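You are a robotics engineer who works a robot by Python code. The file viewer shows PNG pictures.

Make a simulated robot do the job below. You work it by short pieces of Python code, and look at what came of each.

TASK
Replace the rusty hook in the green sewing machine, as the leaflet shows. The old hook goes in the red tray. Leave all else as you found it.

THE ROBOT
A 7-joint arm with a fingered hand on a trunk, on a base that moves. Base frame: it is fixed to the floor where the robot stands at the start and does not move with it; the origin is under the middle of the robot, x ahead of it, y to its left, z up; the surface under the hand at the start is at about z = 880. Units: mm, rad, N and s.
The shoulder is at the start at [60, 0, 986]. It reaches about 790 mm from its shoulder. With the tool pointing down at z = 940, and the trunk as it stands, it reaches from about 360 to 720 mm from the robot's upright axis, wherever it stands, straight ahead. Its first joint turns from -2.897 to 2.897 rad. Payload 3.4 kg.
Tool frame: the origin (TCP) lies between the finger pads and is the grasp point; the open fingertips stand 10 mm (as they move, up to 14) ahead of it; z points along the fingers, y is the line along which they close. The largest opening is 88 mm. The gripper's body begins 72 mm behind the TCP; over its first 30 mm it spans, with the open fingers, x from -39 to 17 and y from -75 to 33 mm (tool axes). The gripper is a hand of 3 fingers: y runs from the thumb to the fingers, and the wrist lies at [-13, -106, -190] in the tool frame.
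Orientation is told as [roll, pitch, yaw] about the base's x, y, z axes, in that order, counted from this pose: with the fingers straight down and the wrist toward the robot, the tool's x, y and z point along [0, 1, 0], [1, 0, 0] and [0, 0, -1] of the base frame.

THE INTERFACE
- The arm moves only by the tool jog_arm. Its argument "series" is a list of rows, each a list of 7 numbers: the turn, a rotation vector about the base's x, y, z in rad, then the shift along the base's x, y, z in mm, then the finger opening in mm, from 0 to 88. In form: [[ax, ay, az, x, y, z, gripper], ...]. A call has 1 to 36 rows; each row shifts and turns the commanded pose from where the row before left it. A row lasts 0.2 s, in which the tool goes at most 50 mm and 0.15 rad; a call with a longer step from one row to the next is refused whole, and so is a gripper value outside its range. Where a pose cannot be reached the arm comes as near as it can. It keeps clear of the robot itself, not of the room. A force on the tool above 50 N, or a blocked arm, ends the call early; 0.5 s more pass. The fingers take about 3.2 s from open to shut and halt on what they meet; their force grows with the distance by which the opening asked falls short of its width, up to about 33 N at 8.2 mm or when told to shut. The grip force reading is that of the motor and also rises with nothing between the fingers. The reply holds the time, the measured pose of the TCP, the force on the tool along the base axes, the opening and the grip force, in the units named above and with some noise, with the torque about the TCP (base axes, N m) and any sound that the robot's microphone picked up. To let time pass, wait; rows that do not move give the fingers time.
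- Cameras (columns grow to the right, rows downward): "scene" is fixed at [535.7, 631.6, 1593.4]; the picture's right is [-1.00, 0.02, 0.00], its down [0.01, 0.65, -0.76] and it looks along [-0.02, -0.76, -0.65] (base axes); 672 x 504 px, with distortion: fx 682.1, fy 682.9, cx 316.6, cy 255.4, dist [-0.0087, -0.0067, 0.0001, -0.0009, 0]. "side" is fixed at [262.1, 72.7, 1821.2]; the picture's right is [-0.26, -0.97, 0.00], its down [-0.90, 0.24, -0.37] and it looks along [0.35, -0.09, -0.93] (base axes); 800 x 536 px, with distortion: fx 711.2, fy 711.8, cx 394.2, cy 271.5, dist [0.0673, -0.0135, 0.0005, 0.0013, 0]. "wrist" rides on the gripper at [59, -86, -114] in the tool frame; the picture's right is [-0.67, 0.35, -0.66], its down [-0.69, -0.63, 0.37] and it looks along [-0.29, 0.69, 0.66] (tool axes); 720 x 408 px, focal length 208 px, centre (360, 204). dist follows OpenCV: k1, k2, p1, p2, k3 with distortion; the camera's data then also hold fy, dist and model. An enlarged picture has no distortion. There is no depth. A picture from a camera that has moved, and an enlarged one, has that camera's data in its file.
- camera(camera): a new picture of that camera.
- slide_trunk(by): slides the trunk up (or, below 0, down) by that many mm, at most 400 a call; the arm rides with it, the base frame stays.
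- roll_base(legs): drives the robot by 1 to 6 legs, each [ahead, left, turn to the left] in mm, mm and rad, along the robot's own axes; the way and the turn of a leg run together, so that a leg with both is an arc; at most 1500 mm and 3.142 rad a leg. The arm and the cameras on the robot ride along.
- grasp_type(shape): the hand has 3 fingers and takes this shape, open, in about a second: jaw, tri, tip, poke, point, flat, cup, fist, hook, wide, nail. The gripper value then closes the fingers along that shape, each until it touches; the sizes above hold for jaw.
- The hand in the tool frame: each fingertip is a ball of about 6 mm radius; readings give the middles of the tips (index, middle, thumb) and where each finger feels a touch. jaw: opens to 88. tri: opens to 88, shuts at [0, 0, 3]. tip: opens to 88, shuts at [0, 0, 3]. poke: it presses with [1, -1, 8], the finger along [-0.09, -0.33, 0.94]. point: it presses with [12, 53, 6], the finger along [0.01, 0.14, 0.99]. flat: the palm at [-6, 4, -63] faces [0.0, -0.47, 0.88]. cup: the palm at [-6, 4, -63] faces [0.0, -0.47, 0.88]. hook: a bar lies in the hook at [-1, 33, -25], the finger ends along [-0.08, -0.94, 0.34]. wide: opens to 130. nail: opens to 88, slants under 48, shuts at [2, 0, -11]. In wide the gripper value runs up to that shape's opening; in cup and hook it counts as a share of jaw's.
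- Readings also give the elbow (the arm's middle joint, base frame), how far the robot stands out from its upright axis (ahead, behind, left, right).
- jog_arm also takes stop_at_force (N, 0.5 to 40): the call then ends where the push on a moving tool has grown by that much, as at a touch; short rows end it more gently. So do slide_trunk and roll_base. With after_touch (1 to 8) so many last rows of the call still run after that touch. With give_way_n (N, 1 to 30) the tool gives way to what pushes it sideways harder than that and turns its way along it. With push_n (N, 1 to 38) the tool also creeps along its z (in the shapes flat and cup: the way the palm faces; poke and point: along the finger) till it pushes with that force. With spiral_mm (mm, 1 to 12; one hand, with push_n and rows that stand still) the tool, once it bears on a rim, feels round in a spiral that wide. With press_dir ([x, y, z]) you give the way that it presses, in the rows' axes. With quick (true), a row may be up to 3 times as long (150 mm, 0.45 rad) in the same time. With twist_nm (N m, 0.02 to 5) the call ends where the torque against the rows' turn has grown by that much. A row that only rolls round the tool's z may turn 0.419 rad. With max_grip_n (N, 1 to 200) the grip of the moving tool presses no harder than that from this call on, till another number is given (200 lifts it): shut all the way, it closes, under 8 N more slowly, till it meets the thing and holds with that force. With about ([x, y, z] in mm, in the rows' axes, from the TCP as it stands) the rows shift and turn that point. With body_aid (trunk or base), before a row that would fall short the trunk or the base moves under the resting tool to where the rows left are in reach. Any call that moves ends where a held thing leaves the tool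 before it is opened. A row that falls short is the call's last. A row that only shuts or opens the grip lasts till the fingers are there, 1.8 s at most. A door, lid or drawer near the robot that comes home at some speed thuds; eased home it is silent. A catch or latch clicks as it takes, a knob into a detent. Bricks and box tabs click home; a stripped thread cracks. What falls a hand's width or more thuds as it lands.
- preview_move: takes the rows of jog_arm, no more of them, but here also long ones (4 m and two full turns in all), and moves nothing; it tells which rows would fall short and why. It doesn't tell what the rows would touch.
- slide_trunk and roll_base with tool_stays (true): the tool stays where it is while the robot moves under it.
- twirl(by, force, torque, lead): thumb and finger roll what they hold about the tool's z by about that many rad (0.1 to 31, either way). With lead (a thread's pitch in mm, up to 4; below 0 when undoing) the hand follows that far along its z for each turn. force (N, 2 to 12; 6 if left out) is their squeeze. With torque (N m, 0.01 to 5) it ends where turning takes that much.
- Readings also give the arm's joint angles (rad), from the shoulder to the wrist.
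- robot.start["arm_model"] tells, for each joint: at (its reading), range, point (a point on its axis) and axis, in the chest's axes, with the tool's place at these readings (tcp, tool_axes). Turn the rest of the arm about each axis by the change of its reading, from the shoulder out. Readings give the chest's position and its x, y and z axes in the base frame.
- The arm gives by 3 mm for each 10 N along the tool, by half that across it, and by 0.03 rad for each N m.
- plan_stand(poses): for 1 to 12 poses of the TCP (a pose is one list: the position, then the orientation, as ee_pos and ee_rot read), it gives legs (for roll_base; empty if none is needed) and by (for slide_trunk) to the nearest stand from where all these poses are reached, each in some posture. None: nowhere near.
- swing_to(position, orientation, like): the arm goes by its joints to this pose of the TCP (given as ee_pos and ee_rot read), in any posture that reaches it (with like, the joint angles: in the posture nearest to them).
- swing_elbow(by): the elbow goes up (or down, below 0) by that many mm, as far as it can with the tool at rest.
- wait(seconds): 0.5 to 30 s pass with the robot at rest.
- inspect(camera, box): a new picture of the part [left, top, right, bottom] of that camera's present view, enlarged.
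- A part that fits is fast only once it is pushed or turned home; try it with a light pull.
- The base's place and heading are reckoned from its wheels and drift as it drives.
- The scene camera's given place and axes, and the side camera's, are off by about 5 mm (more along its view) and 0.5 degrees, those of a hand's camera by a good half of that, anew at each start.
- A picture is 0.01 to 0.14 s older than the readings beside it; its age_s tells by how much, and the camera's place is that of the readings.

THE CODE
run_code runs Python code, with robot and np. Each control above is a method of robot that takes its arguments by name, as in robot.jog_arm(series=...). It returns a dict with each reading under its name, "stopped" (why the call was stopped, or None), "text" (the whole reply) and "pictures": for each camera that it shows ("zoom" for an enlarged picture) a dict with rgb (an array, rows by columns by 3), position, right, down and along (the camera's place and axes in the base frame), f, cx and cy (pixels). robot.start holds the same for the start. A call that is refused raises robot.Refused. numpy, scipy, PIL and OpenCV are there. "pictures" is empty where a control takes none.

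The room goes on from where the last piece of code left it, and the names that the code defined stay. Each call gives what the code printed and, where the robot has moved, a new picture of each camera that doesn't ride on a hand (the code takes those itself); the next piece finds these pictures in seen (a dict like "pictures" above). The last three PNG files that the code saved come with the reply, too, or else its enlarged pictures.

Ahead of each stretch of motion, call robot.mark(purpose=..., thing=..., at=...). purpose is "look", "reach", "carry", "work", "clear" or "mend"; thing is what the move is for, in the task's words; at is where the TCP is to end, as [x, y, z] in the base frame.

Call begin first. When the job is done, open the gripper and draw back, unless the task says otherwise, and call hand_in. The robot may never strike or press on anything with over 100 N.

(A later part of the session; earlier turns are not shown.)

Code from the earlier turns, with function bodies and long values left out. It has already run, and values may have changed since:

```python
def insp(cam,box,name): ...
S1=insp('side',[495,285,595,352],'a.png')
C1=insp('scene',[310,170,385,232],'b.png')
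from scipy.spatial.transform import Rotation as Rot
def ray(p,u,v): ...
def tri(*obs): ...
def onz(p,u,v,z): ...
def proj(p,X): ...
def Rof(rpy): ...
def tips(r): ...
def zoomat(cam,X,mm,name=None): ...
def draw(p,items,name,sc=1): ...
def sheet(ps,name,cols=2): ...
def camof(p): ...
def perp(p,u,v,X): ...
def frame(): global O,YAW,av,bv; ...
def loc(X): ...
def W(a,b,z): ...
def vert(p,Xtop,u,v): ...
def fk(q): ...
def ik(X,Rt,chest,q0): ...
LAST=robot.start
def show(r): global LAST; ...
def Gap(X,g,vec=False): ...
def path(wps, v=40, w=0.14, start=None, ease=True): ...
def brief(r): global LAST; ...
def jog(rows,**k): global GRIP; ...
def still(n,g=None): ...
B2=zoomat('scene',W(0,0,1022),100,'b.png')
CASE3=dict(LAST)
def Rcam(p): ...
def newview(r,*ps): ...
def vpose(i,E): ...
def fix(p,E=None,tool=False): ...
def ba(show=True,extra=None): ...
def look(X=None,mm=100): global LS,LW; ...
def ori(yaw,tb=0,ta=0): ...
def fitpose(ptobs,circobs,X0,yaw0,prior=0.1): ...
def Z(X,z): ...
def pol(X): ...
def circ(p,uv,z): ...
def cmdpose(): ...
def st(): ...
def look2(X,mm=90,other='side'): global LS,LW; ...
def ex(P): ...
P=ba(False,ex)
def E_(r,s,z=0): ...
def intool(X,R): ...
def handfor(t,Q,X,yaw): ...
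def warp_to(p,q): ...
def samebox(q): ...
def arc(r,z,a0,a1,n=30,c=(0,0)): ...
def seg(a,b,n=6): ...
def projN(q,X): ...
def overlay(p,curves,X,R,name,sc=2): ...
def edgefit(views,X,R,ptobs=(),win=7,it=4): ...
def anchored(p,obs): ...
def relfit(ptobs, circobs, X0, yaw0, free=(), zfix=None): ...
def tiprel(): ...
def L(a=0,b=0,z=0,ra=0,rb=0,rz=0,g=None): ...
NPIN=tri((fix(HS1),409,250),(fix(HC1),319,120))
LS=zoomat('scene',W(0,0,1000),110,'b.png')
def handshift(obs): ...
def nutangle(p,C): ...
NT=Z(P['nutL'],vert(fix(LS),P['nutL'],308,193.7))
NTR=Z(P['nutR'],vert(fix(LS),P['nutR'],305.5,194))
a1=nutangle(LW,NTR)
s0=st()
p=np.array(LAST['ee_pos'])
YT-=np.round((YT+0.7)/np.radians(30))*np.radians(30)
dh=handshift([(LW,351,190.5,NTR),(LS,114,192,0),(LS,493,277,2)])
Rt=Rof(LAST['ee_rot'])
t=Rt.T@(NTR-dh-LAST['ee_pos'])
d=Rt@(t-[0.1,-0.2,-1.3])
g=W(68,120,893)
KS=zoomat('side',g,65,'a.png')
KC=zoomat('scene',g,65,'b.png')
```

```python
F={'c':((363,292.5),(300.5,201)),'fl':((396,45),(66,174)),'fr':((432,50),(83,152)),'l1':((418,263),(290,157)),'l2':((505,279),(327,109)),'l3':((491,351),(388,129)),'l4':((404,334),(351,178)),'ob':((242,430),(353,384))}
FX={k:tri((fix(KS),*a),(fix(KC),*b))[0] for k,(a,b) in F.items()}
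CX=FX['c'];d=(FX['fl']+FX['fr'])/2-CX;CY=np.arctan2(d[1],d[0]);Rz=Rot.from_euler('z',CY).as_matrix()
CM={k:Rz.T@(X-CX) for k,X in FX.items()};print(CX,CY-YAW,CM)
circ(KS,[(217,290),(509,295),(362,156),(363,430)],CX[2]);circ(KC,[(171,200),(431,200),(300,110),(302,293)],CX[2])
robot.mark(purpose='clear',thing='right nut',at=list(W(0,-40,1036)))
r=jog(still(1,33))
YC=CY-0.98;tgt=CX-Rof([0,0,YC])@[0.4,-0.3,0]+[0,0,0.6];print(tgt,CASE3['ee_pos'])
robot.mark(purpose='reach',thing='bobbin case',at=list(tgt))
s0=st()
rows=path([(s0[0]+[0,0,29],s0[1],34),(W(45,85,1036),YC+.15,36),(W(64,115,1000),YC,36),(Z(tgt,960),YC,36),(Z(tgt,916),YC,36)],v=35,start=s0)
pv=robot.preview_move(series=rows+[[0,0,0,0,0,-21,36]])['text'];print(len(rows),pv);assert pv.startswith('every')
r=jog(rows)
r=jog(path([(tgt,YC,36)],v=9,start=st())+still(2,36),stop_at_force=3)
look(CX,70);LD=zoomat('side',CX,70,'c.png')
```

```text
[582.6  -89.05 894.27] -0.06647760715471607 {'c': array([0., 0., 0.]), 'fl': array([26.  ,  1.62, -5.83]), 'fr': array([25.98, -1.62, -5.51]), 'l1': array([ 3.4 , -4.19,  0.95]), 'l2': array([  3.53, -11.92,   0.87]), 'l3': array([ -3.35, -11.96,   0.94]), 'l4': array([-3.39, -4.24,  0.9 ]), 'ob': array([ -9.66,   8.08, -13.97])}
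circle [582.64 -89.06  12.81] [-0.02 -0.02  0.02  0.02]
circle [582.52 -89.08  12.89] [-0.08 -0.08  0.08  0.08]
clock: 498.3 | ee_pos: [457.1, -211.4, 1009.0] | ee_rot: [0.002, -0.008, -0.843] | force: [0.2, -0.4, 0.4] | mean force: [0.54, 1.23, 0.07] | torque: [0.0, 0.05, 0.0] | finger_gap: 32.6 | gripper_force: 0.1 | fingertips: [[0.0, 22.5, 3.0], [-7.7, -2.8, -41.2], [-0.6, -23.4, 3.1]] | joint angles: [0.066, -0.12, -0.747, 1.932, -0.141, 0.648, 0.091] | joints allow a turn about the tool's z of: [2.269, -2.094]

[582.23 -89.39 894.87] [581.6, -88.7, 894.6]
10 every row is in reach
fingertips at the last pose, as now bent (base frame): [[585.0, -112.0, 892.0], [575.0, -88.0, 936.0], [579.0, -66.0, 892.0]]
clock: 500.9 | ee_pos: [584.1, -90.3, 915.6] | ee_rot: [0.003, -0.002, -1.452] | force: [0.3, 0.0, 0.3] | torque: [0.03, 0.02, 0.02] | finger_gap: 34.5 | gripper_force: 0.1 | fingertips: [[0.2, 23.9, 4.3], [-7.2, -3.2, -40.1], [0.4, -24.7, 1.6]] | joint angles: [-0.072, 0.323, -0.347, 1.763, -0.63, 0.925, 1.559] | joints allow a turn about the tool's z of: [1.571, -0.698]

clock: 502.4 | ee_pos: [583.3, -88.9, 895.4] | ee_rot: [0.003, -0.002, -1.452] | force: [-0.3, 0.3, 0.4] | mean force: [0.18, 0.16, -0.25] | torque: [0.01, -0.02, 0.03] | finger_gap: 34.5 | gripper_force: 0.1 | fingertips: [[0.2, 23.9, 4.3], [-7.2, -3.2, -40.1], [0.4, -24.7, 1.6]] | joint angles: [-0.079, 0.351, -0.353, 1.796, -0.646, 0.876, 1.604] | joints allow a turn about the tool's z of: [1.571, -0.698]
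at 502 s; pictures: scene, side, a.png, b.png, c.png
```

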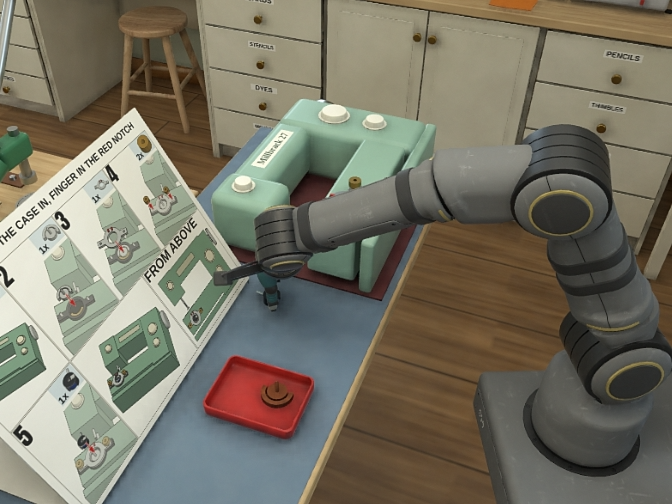

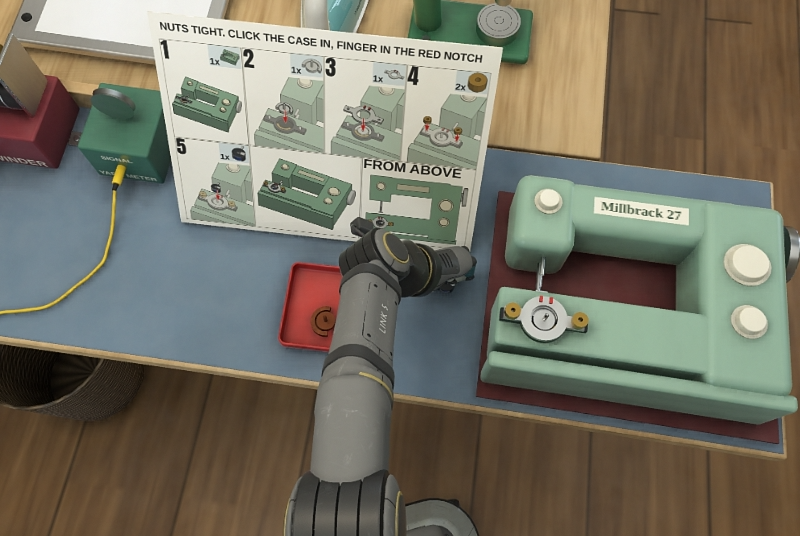

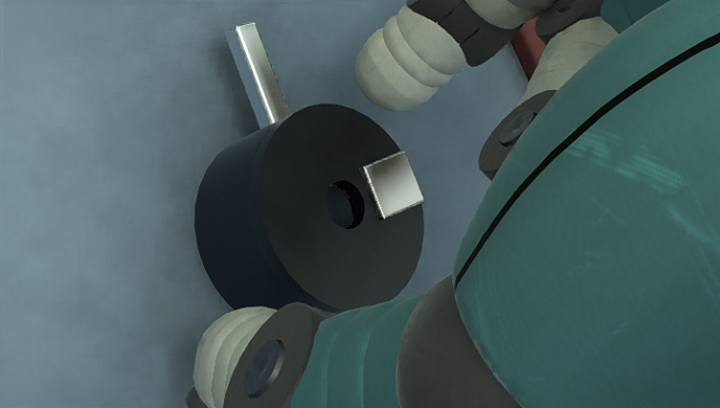

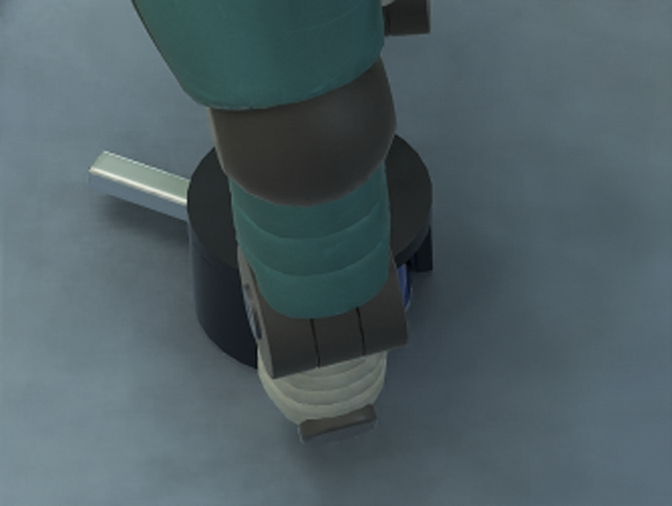

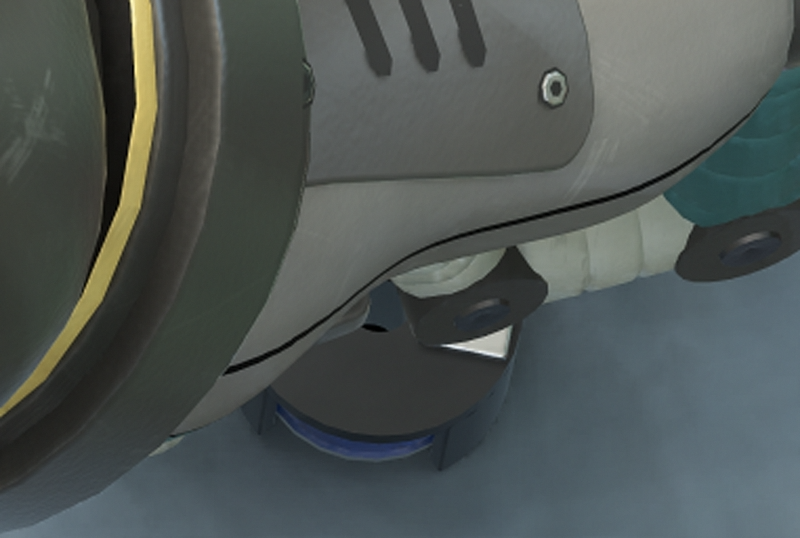

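```python
MS=zoomat('side',W(5,0,1003),70,'c.png')
dh=handshift([(LW,346,205,CX),(LW,404,151,FX['l2']),(LW,383,218,FX['l4']),(LS,322,361,2)])
Rt=Rof(LAST['ee_rot']);t=Rt.T@(CX-dh-LAST['ee_pos']);print(dh,t,cmdpose())
d=Rt@(t-[0.4,-0.3,0.3]);print(d);assert np.linalg.norm(d)<3
r=jog(([[0,0,0,*(d*.8),32]] if np.linalg.norm(d)>0.8 else [])+still(2,15),max_grip_n=12)
look(CX,70)
```

```text
[ 0.34  0.01 -0.39] [-1.06  0.03  0.74] [582.18 -89.42 895.01]
[-1.41 -0.5  -0.45]
clock: 504.2 | ee_pos: [582.8, -89.0, 895.2] | ee_rot: [0.003, -0.002, -1.452] | force: [0.0, 0.5, 0.4] | mean force: [0.21, 0.04, 0.07] | torque: [0.03, -0.02, -0.01] | finger_gap: 20.6 | gripper_force: 5.4 | fingertips: [[0.4, 15.8, 3.4], [-6.8, -3.2, -45.9], [-0.3, -16.2, 2.0]] | touch: [[-0.6, 11.1, 2.8], -, [-2.0, -12.6, 2.3]] | joint angles: [-0.077, 0.354, -0.353, 1.798, -0.648, 0.873, 1.606] | joints allow a turn about the tool's z of: [1.571, -0.698]
at 504 s; pictures: scene, side, c.png, a.png, b.png
```

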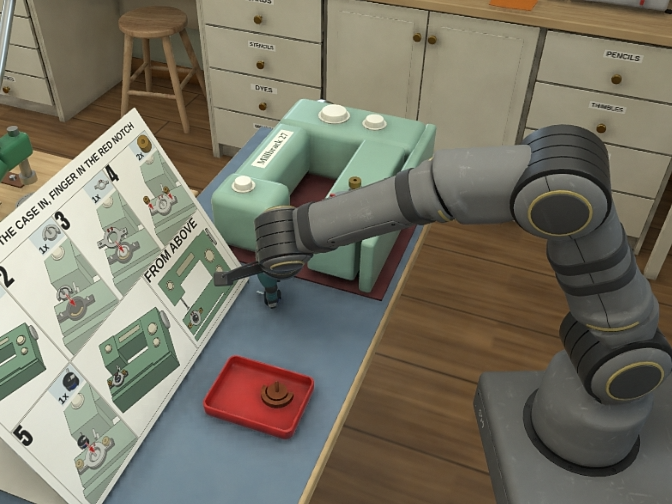

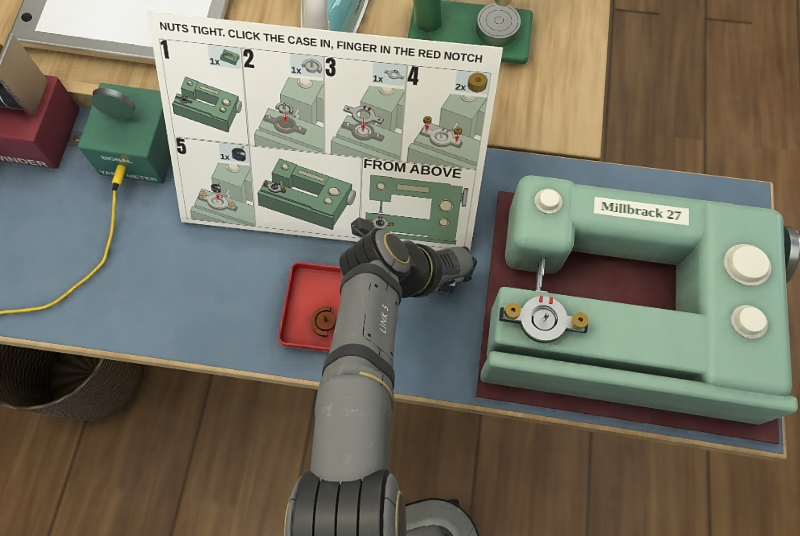

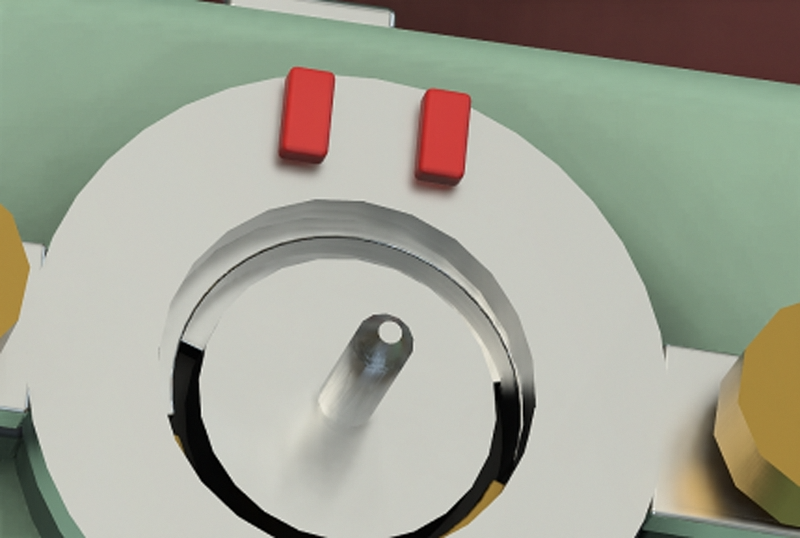

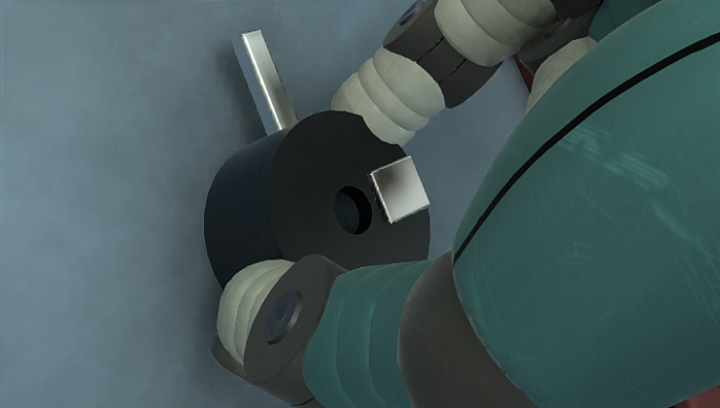

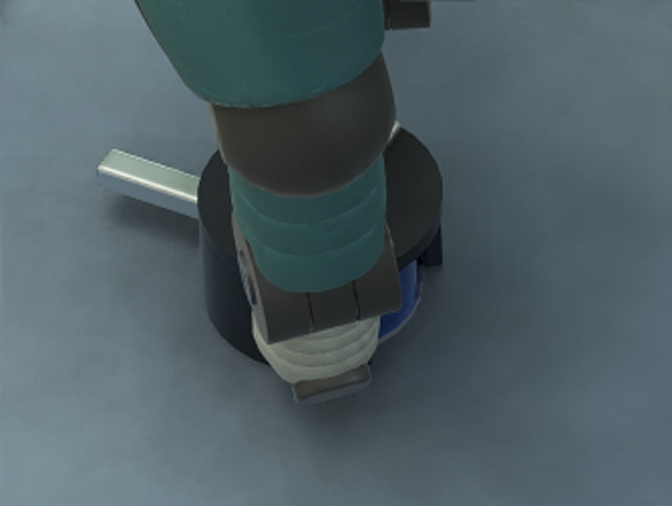

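```python
CW0=LW
PINX=onz(fix(MS),390,331.5,NPIN[0][2]);nt=(onz(fix(MS),331,112,1000.4)+onz(fix(MS),421,128,1000.4))/2;d=nt-PINX;NY=np.arctan2(d[1],d[0]);print(loc(PINX),loc(nt),NY-YAW)
robot.mark(purpose='carry',thing='bobbin case',at=list(Z(PINX,1008)))
r=jog([L(z=4,g=12),L(z=8,g=12),L(z=6,g=12)])
n=samebox(CW0);n2=dict(n);n2['rgb']=warp_to(n,CW0);sheet([CW0,n2],'c.png')
```

```text
[  -0.42   -0.55 1011.59] [  22.99    0.15 1000.4 ] 0.029885134441645256
clock: 505.4 | ee_pos: [581.4, -88.5, 911.8] | ee_rot: [-0.007, 0.001, -1.451] | force: [0.5, 0.1, 0.6] | torque: [-0.01, 0.0, 0.0] | finger_gap: 19.4 | gripper_force: 5.3 | fingertips: [[-0.3, 16.2, 4.1], [-7.0, -1.7, -47.7], [0.4, -18.3, 2.9]] | touch: [[-0.2, 11.7, 3.7], -, [-1.3, -12.6, 3.6]] | joint angles: [-0.077, 0.323, -0.351, 1.778, -0.635, 0.92, 1.566] | joints allow a turn about the tool's z of: [1.571, -0.698]
at 505 s; pictures: scene, side, c.png
```

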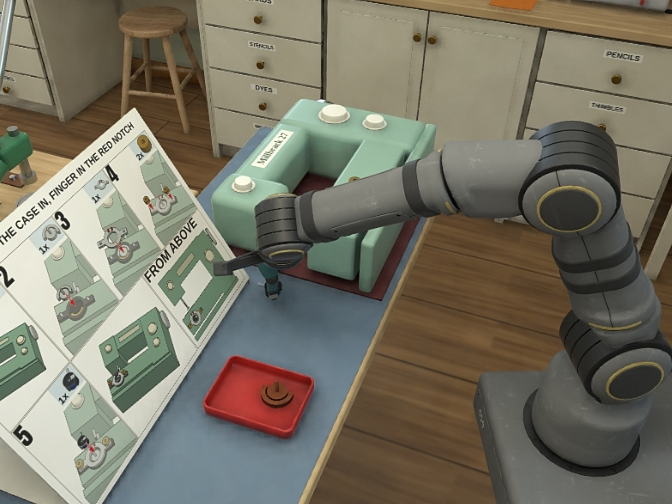

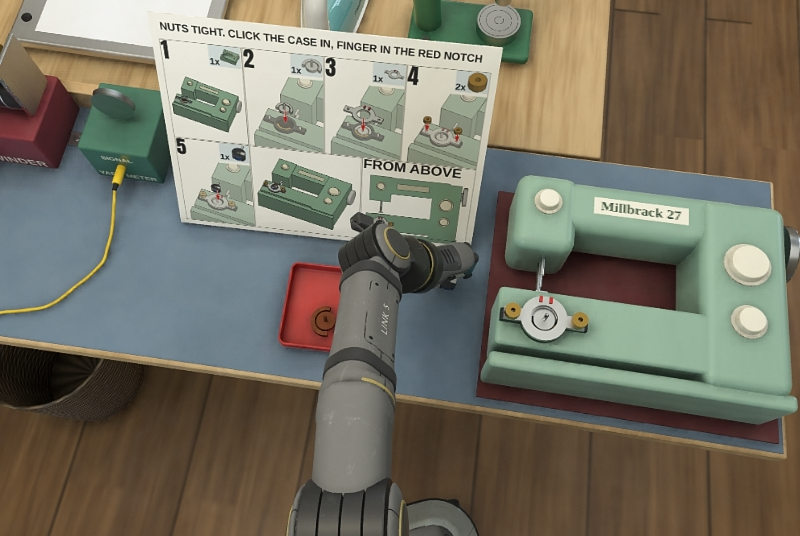

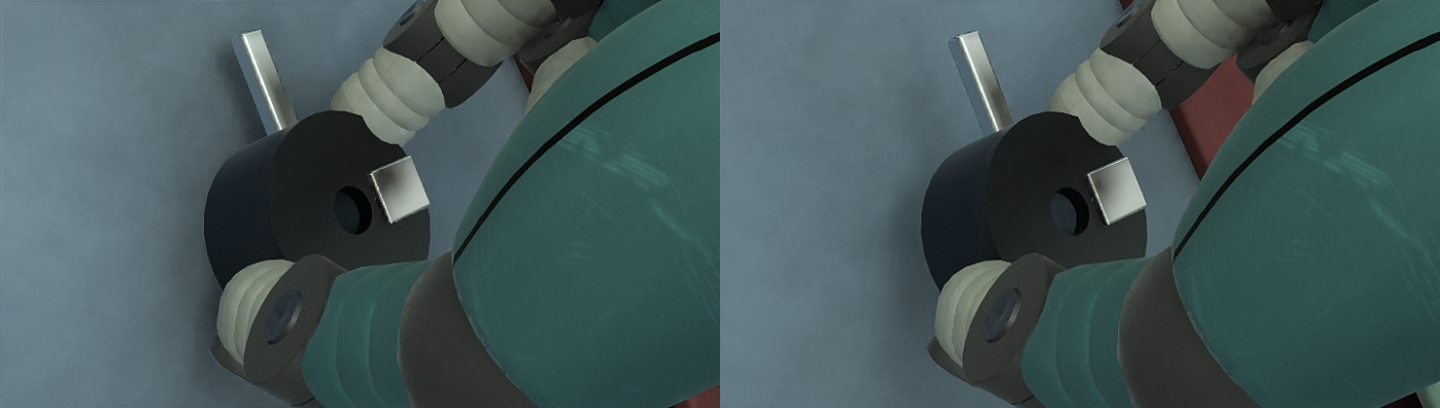

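```python
YC2=NY-0.98;hp=Z(PINX,1030)-Rof([0,0,YC2])@[-1.3,-0.3,1.0]
s0=st()
rows=path([(s0[0]+[0,0,55],YC,12),(W(60,110,1012),YC,12),(W(38,72,1042),YC2,12),(Z(hp,1042),YC2,12)],v=28,start=s0)+path([(hp,YC2,12)],v=6,start=(Z(hp,1042),[0,0,YC2]))
pv=robot.preview_move(series=rows)['text'];print(len(rows),pv);assert pv.startswith('every')
r=jog(rows+still(2,12))
look(W(5,0,1016),80);LD=zoomat('side',W(0,0,1020),80,'c.png')
```

```text
13 every row is in reach
fingertips at the last pose, as now bent (base frame): [[476.0, -190.0, 1027.0], [466.0, -174.0, 1079.0], [469.0, -157.0, 1028.0]]
clock: 508.4 | ee_pos: [472.2, -174.9, 1030.0] | ee_rot: [0.007, 0.005, -1.353] | force: [-0.6, -0.3, -0.3] | mean force: [0.19, 0.0, -0.15] | torque: [-0.02, -0.03, -0.02] | finger_gap: 19.7 | gripper_force: 5.2 | fingertips: [[-0.1, 16.1, 2.6], [-7.0, -1.7, -47.7], [-0.1, -16.9, 1.9]] | touch: [[-0.8, 12.2, 3.4], -, [-0.9, -12.5, 2.9]] | joint angles: [0.086, -0.101, -0.469, 1.857, -0.593, 0.972, 1.035] | joints allow a turn about the tool's z of: [1.571, -2.443]
at 508 s; pictures: scene, side, a.png, b.png, c.png
```

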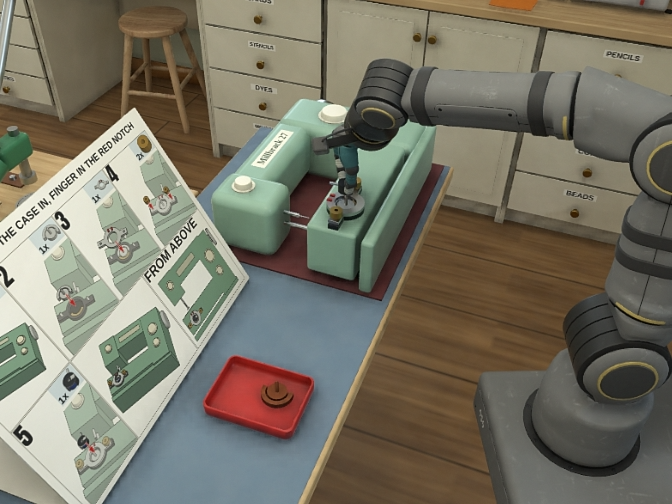

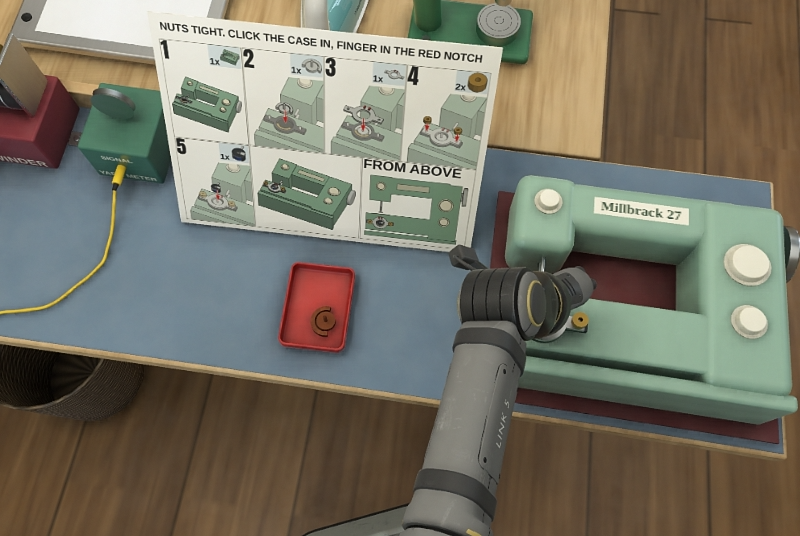

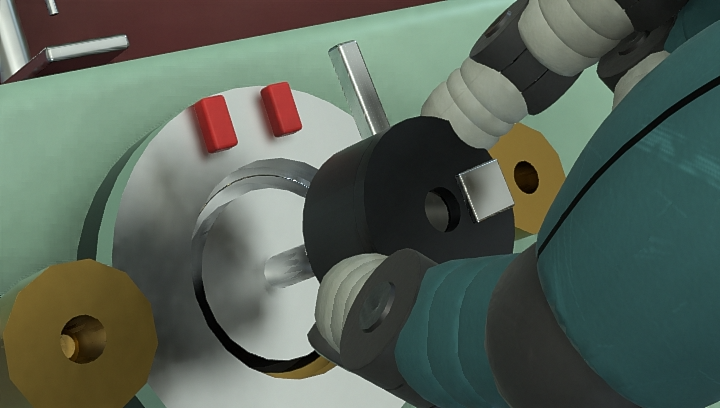

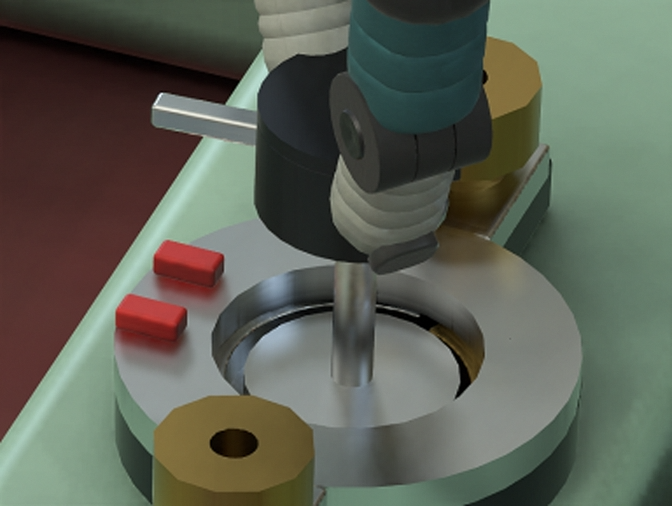

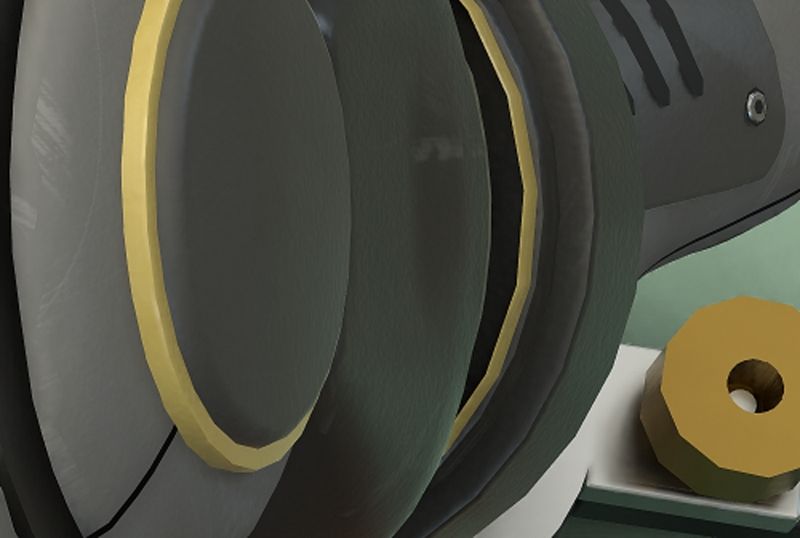

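```python
anc=[([(LW,83.5,339)],NT,1.5),([(LW,526,177)],NTR,1.5)]
X2,R2,fp,dh=relfit([(LW,442.5,209,CM['c']),(LW,458,174,CM['l1']),(LW,497,159,CM['l2']),(LW,515,205,CM['l3']),(LW,477,222,CM['l4']),(LW,339,44,CM['fl']),(LW,356,40,CM['fr']),(LS,151,108,CM['fl']),(LS,160,93,CM['fr'])],
 [(LW,364,190,12.85,0),(LW,432,116,12.85,0),(LW,514,228,12.85,0),(LW,303,228,12.85,-14),(LS,256,108,12.85,0),(LS,254,200,12.85,-14),(LS,345,262,12.85,-14),(LS,290,245,12.85,-14)],W(0,0,1029),NY,anc)
Ct,CQ=intool(X2-dh,R2);print('bottom',loc(X2-14*R2[:,2]),'pin',loc(PINX),NY-YAW,cmdpose(),LAST['ee_pos'])
```

```text
pos [ 471.29 -175.39 1031.46] loc [  -0.41   -1.6  1031.46] yaw-YAW 0.033 tilt about a 0.020, b 0.009 hand shift [1.01 0.39 1.52] 
res [ 0.05 -0.04  0.16  0.02 -0.17 -0.01 -0.01  0.04  0.15 -0.01 -0.13  0.02
  0.1  -0.1   0.03  0.09  0.05 -0.08 -0.03 -0.02 -0.12 -0.17  0.05 -0.04
 -0.   -0.14 -0.04 -0.04 -0.02  0.08]
in tool [-2.07  0.44  0.04] axis [ 0.    0.02 -1.  ] xdir 33.76297201486102
bottom [  -0.54   -1.33 1017.47] pin [  -0.42   -0.55 1011.59] 0.029885134441645256 [ 473.07 -174.14 1030.88] [472.2, -174.9, 1030.0]
at 508 s; pictures: scene, side
```

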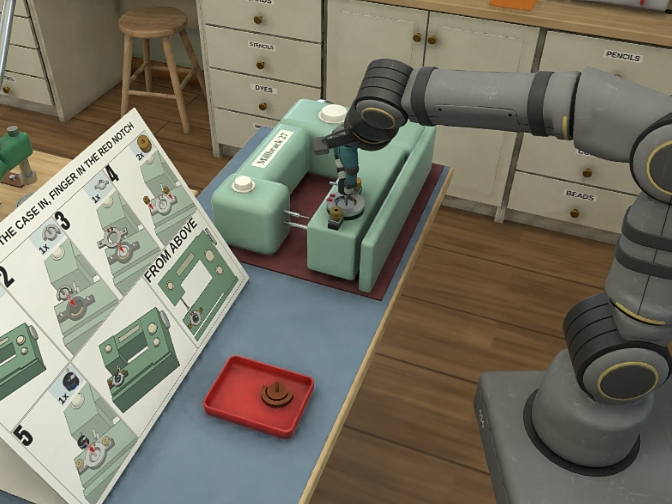

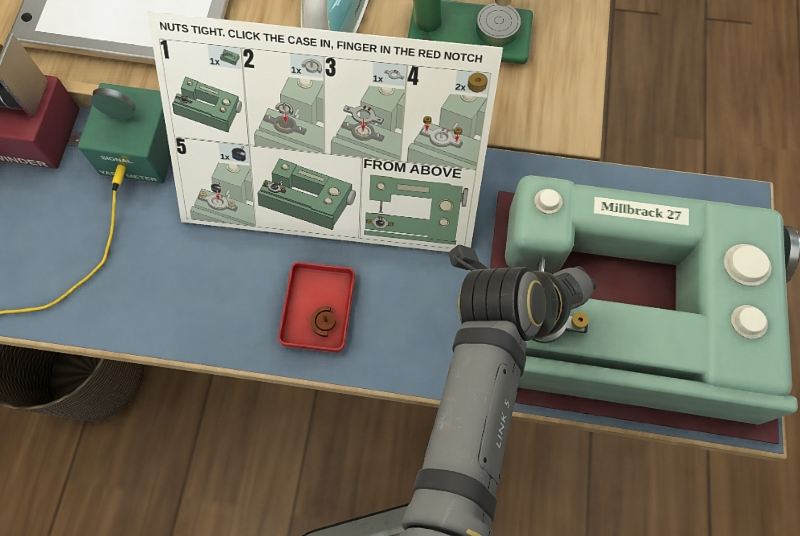

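```python
r=jog([L(0,0.7,-2,-.012,-.005)]+[L(z=-2)]*9,stop_at_force=3)
look(W(5,0,1006),80)
```

```text
clock: 510.8 | ee_pos: [474.2, -173.0, 1012.5] | ee_rot: [0.003, -0.013, -1.354] | force: [0.6, 0.9, -0.1] | torque: [0.02, -0.01, 0.02] | finger_gap: 19.7 | gripper_force: 6.0 | fingertips: [[-0.1, 16.1, 2.6], [-7.0, -1.7, -47.7], [-0.1, -16.9, 1.9]] | touch: [[-0.8, 11.4, 2.6], -, [-1.5, -13.7, 2.3]] | joint angles: [0.089, -0.094, -0.459, 1.92, -0.641, 0.913, 1.1] | joints allow a turn about the tool's z of: [1.745, -2.967]
at 511 s; pictures: scene, side, a.png, b.png
```

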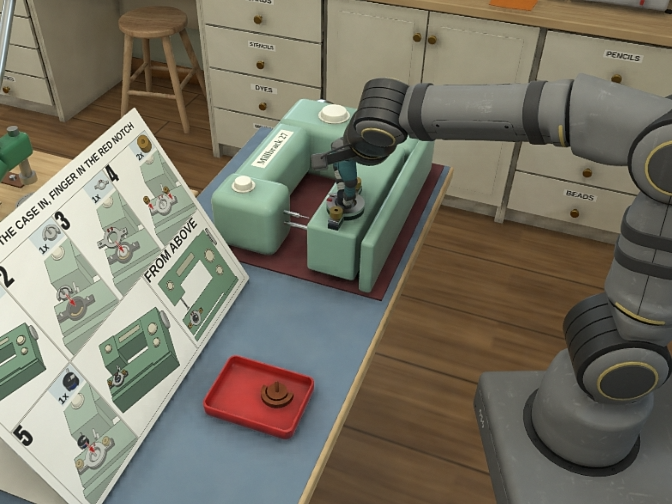

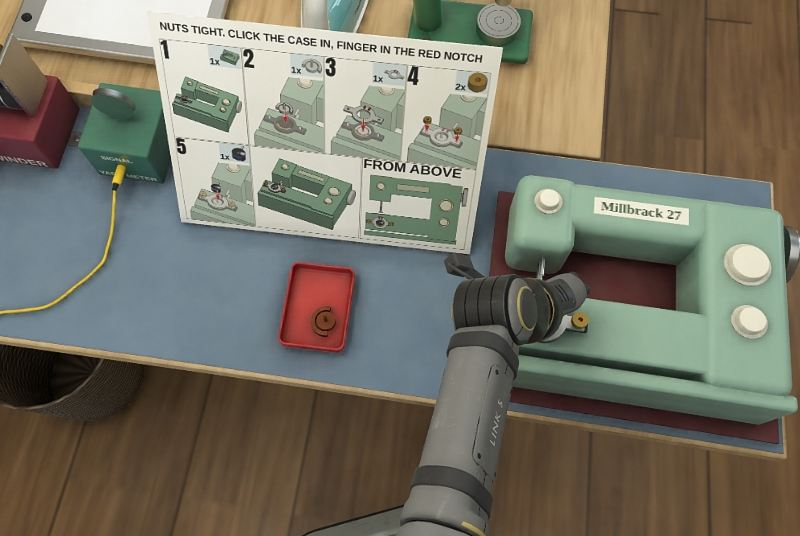

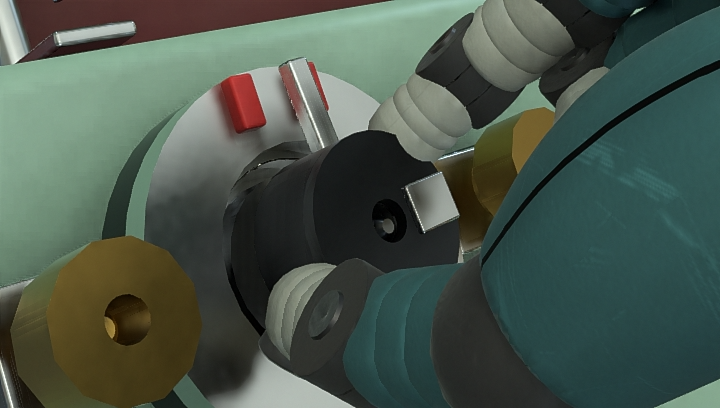

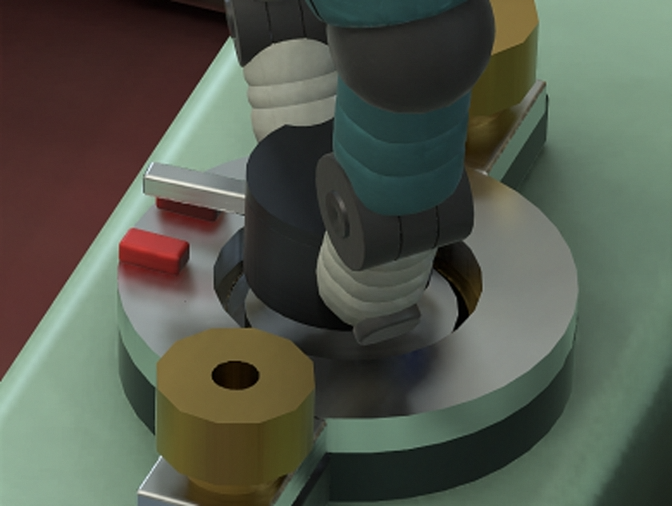

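```python
anc=[([(LW,128,320)],NT,1.5)]
X2,R2,fp,dh=relfit([(LW,389.5,220,CM['c']),(LW,404,187,CM['l1']),(LW,442,171,CM['l2']),(LW,460,216,CM['l3']),(LW,423,233,CM['l4']),(LW,288,61,CM['fl']),(LW,305,57,CM['fr']),(LS,143,178,CM['fl']),(LS,152,163,CM['fr'])],
 [(LW,313,200,12.85,0),(LW,378,130,12.85,0),(LS,246,178,12.85,0),(LS,244,268,12.85,-14),(LS,338,329,12.85,-14)],W(0,0,1012),NY,anc)
ft=loc(X2+R2@[23,0,-8]);print(ft,loc(nt));assert abs(ft[1]-loc(nt)[1])<1.8
robot.mark(purpose='work',thing='bobbin case',at=list(Z(PINX,1007)))
r=jog([L(-0.3,-0.2,-1)]+[L(z=-1)]*7,stop_at_force=10)
look(W(5,0,1006),80)
```

```text
pos [ 472.41 -174.77 1012.24] loc [   0.38   -0.6  1012.24] yaw-YAW 0.035 tilt about a -0.004, b 0.010 hand shift [ 0.21 -0.79 -0.05] 
res [ 0.01 -0.    0.18 -0.08 -0.17  0.06 -0.04  0.02  0.13 -0.07 -0.12  0.1
  0.04 -0.03  0.05  0.04  0.04 -0.17 -0.06  0.01 -0.07 -0.03 -0.08  0.02
 -0.01]
[  23.29    0.17 1004.02] [  22.99    0.15 1000.4 ]
clock: 512.7 | ee_pos: [473.2, -173.2, 1005.5] | ee_rot: [0.009, -0.013, -1.352] | force: [0.5, 0.8, 9.4] | torque: [0.07, 0.05, -0.04] | finger_gap: 20.8 | gripper_force: 11.3 | fingertips: [[0.5, 14.8, 3.0], [-6.8, -1.8, -49.1], [-0.1, -16.9, 1.9]] | touch: [[-0.4, 13.4, 4.6], -, [0.7, -15.0, 4.6]] | joint angles: [0.093, -0.094, -0.457, 1.937, -0.649, 0.895, 1.112] | joints allow a turn about the tool's z of: [1.745, -2.967]
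at 513 s; pictures: scene, side, a.png, b.png
```

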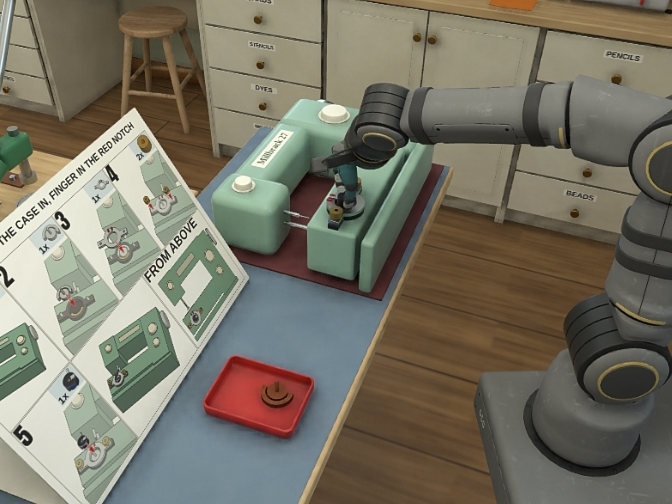

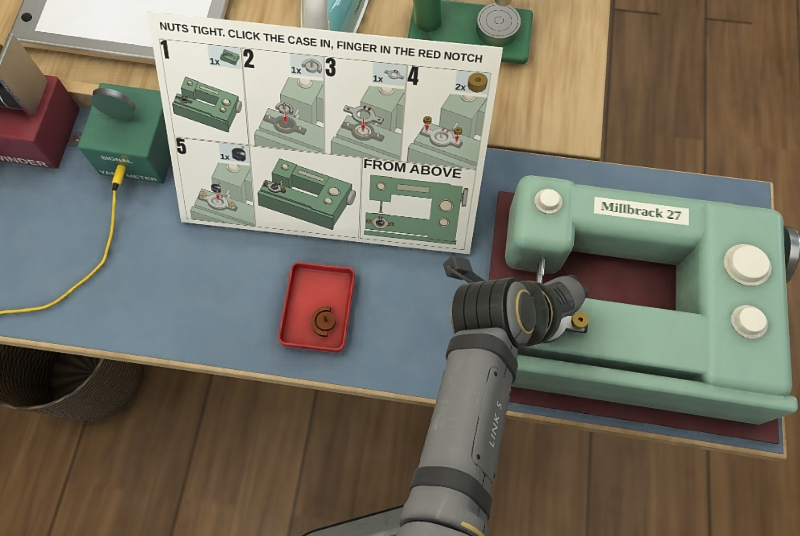

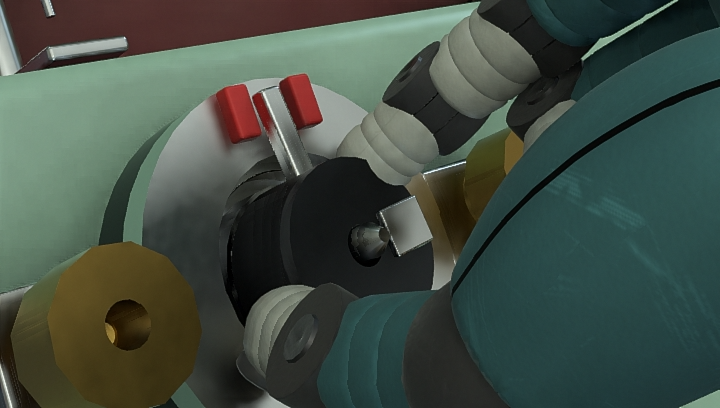

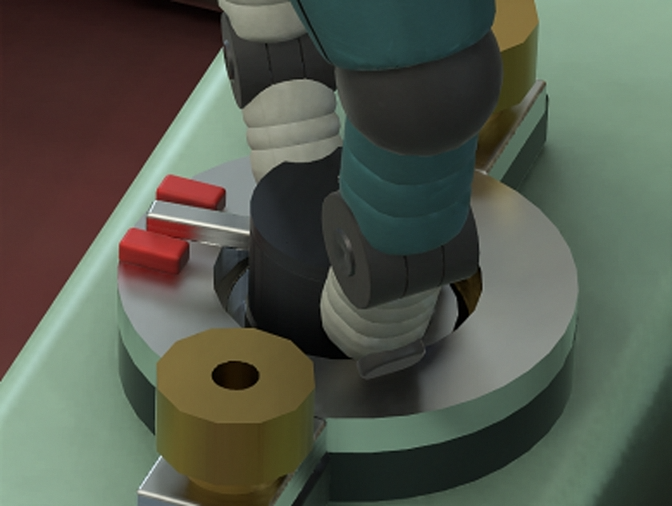

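```python
print('orig',loc(tri((fix(S1),404,95),(fix(C1),182,218))[0]),'now',loc(tri((anchored(LW,[(128.5,325,NT)]),262,91),(fix(LS),147,215))[0]))
s0=st();print(s0)
top=Z(PINX,1020.5)+0.3*av+Rof([0,0,YC2])@[0,0.8,0]
r=jog([L(z=3,g=30)])
rows=path([(top,YC2+0.3,28)],v=6,w=.14,start=st())+still(1,6)+still(1,6)
r=jog(rows)
look(W(5,0,1008),80)
```

```text
anchor shift [[ 0.18 -0.52  0.25]]
orig [  26.05    1.45 1000.52] now [  24.87    3.86 1002.38]
(array([ 473.2 , -173.83, 1002.9 ]), [0.009, -0.013, -1.352])
clock: 513.7 | ee_pos: [473.5, -173.3, 1006.4] | ee_rot: [0.004, -0.015, -1.354] | force: [1.0, -0.4, 2.1] | torque: [0.04, 0.02, -0.05] | finger_gap: 24.7 | gripper_force: 0.0 | fingertips: [[1.1, 17.7, 3.1], [-6.8, -1.8, -49.1], [0.1, -18.7, 2.4]] | touch: [[2.4, 17.5, 9.2], -, [1.7, -19.6, 8.0]] | joint angles: [0.093, -0.093, -0.459, 1.936, -0.648, 0.899, 1.11] | joints allow a turn about the tool's z of: [1.745, -2.967]

clock: 517.0 | ee_pos: [472.2, -175.1, 1020.9] | ee_rot: [-0.003, 0.0, -1.056] | force: [0.2, 0.1, -0.1] | mean force: [0.12, -0.14, 0.07] | torque: [0.02, -0.03, 0.0] | finger_gap: 4.5 | gripper_force: 0.1 | fingertips: [[0.5, 7.9, 3.6], [-7.5, -3.0, -39.6], [0.0, -9.4, 1.9]] | joint angles: [0.079, -0.161, -0.543, 1.939, -0.475, 0.787, 0.66] | joints allow a turn about the tool's z of: [1.92, -0.873]
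at 517 s; pictures: scene, side, a.png, b.png
```

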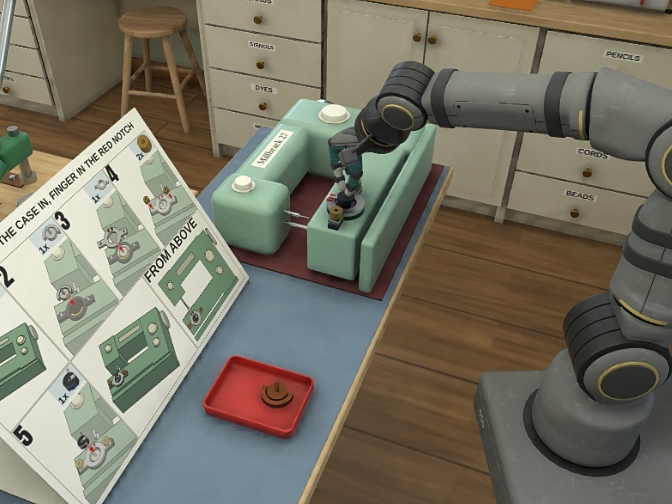

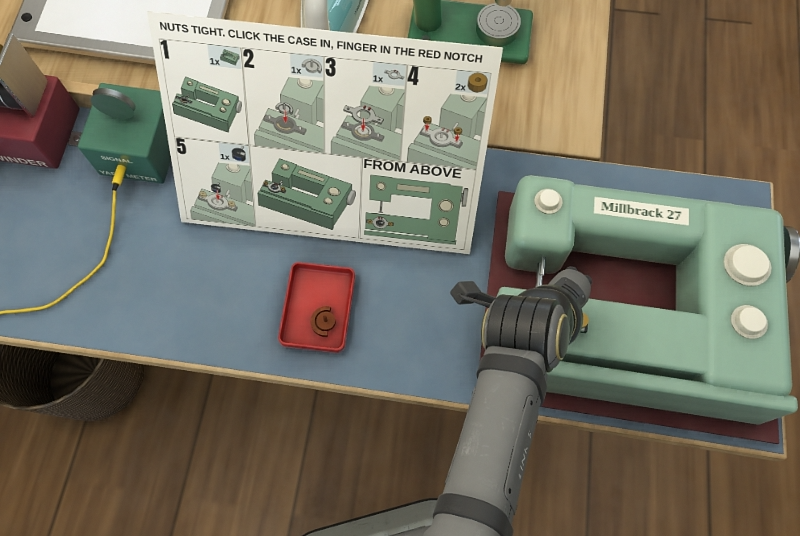

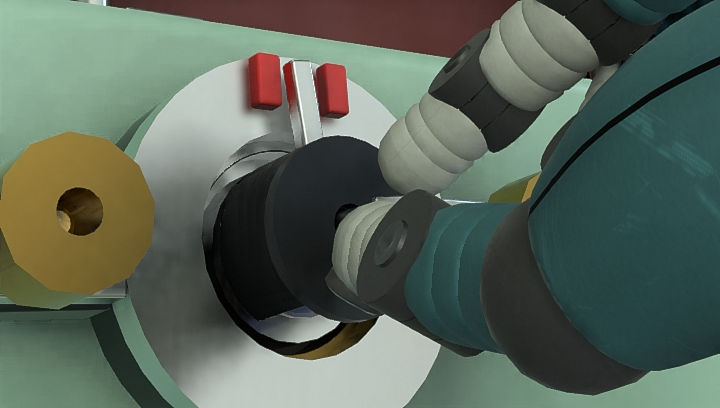

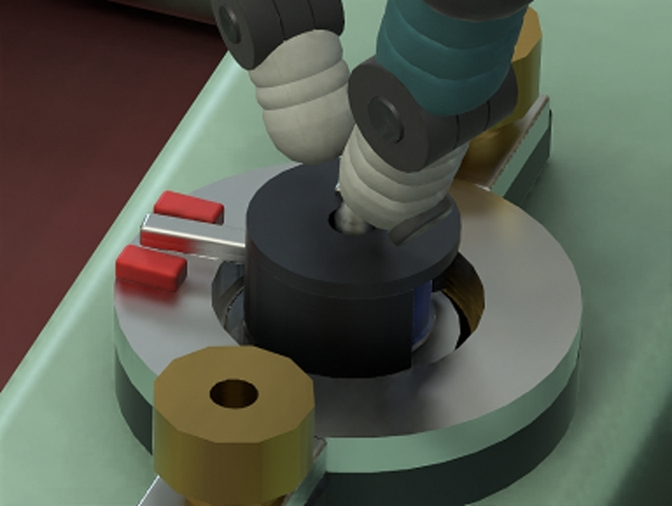

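```python
print('top before',vert(fix(LS),PINX,352,218))
r=jog([L(z=-1.3)]*9,stop_at_force=15)
look(W(5,0,1008),80)
```

```text
top before 1008.332458507186
clock: 519.5 | ee_pos: [472.9, -176.3, 1015.0] | ee_rot: [-0.003, 0.002, -1.056] | force: [-1.0, -0.6, 0.9] | torque: [0.02, 0.02, 0.04] | finger_gap: 7.0 | gripper_force: 0.0 | fingertips: [[0.5, 8.3, 3.1], [-7.2, -3.0, -38.2], [0.2, -9.8, 1.9]] | touch: [-, -, [3.5, -13.0, 10.2]] | joint angles: [0.082, -0.154, -0.541, 1.948, -0.473, 0.775, 0.663] | joints allow a turn about the tool's z of: [1.92, -2.269] | stopped in row 9: the force on the tool changed by as much as was asked; the commanded pose now lies on the row's line, as far along as the tool got
at 520 s; pictures: scene, side, a.png, b.png
```

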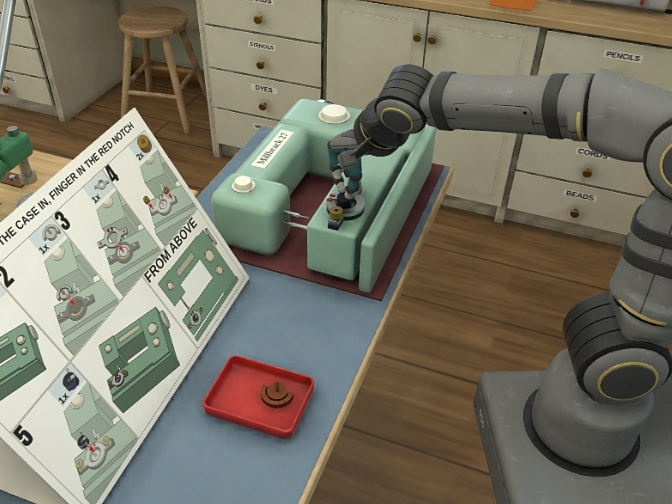

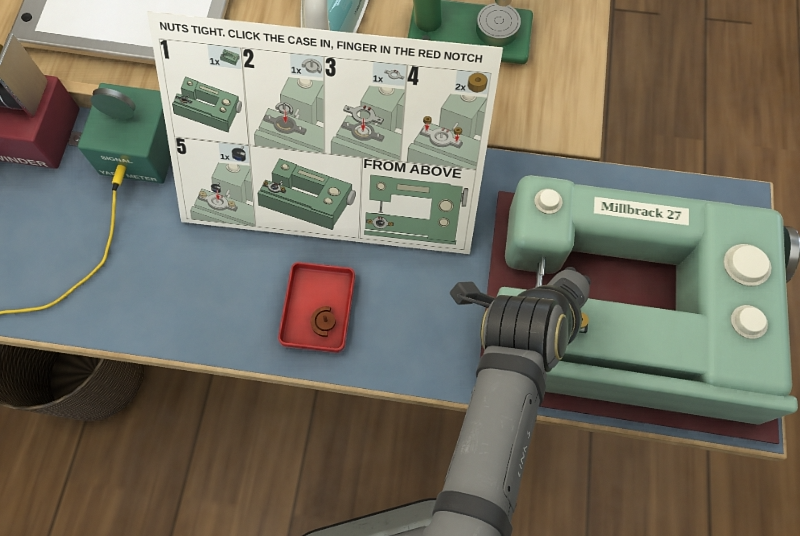

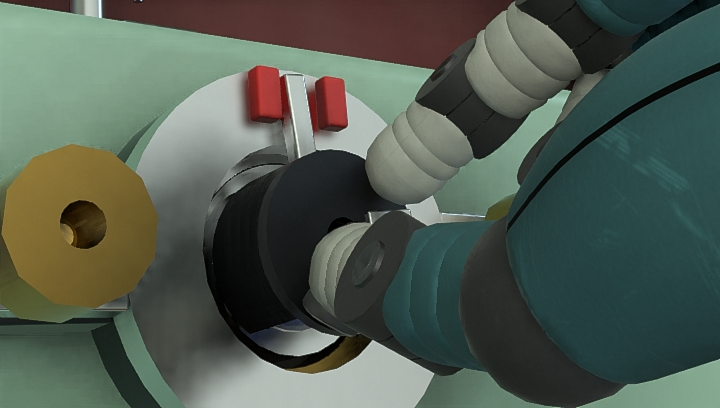

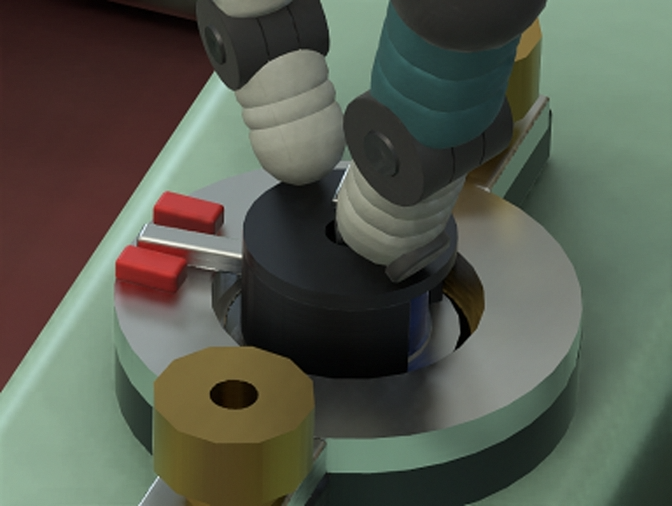

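```python
print(LAST.keys())
N=zoomat('scene',W(5,0,1004),70)
o2=dict(N);o2['rgb']=warp_to(B2,N);mix=dict(N);mix['rgb']=np.clip(np.dstack([o2['rgb'][...,1],N['rgb'][...,1],N['rgb'][...,1]])*1.8,0,255).astype(np.uint8)
sheet([o2,N,mix],'a.png')
```

```text
dict_keys(['stopped', 'text', 'clock', 'ee_pos', 'ee_rot', 'force', 'torque', 'finger_gap', 'gripper_force', 'shape', 'fingertips', 'touch', 'joint angles', 'elbow', "joints allow a turn about the tool's z of", 'trunk travel left (down, up)', 'robot x, y, heading', 'stands out', 'chest position', 'chest axes', 'stopped in row 9', 'pictures'])
at 520 s; pictures: a.png
```

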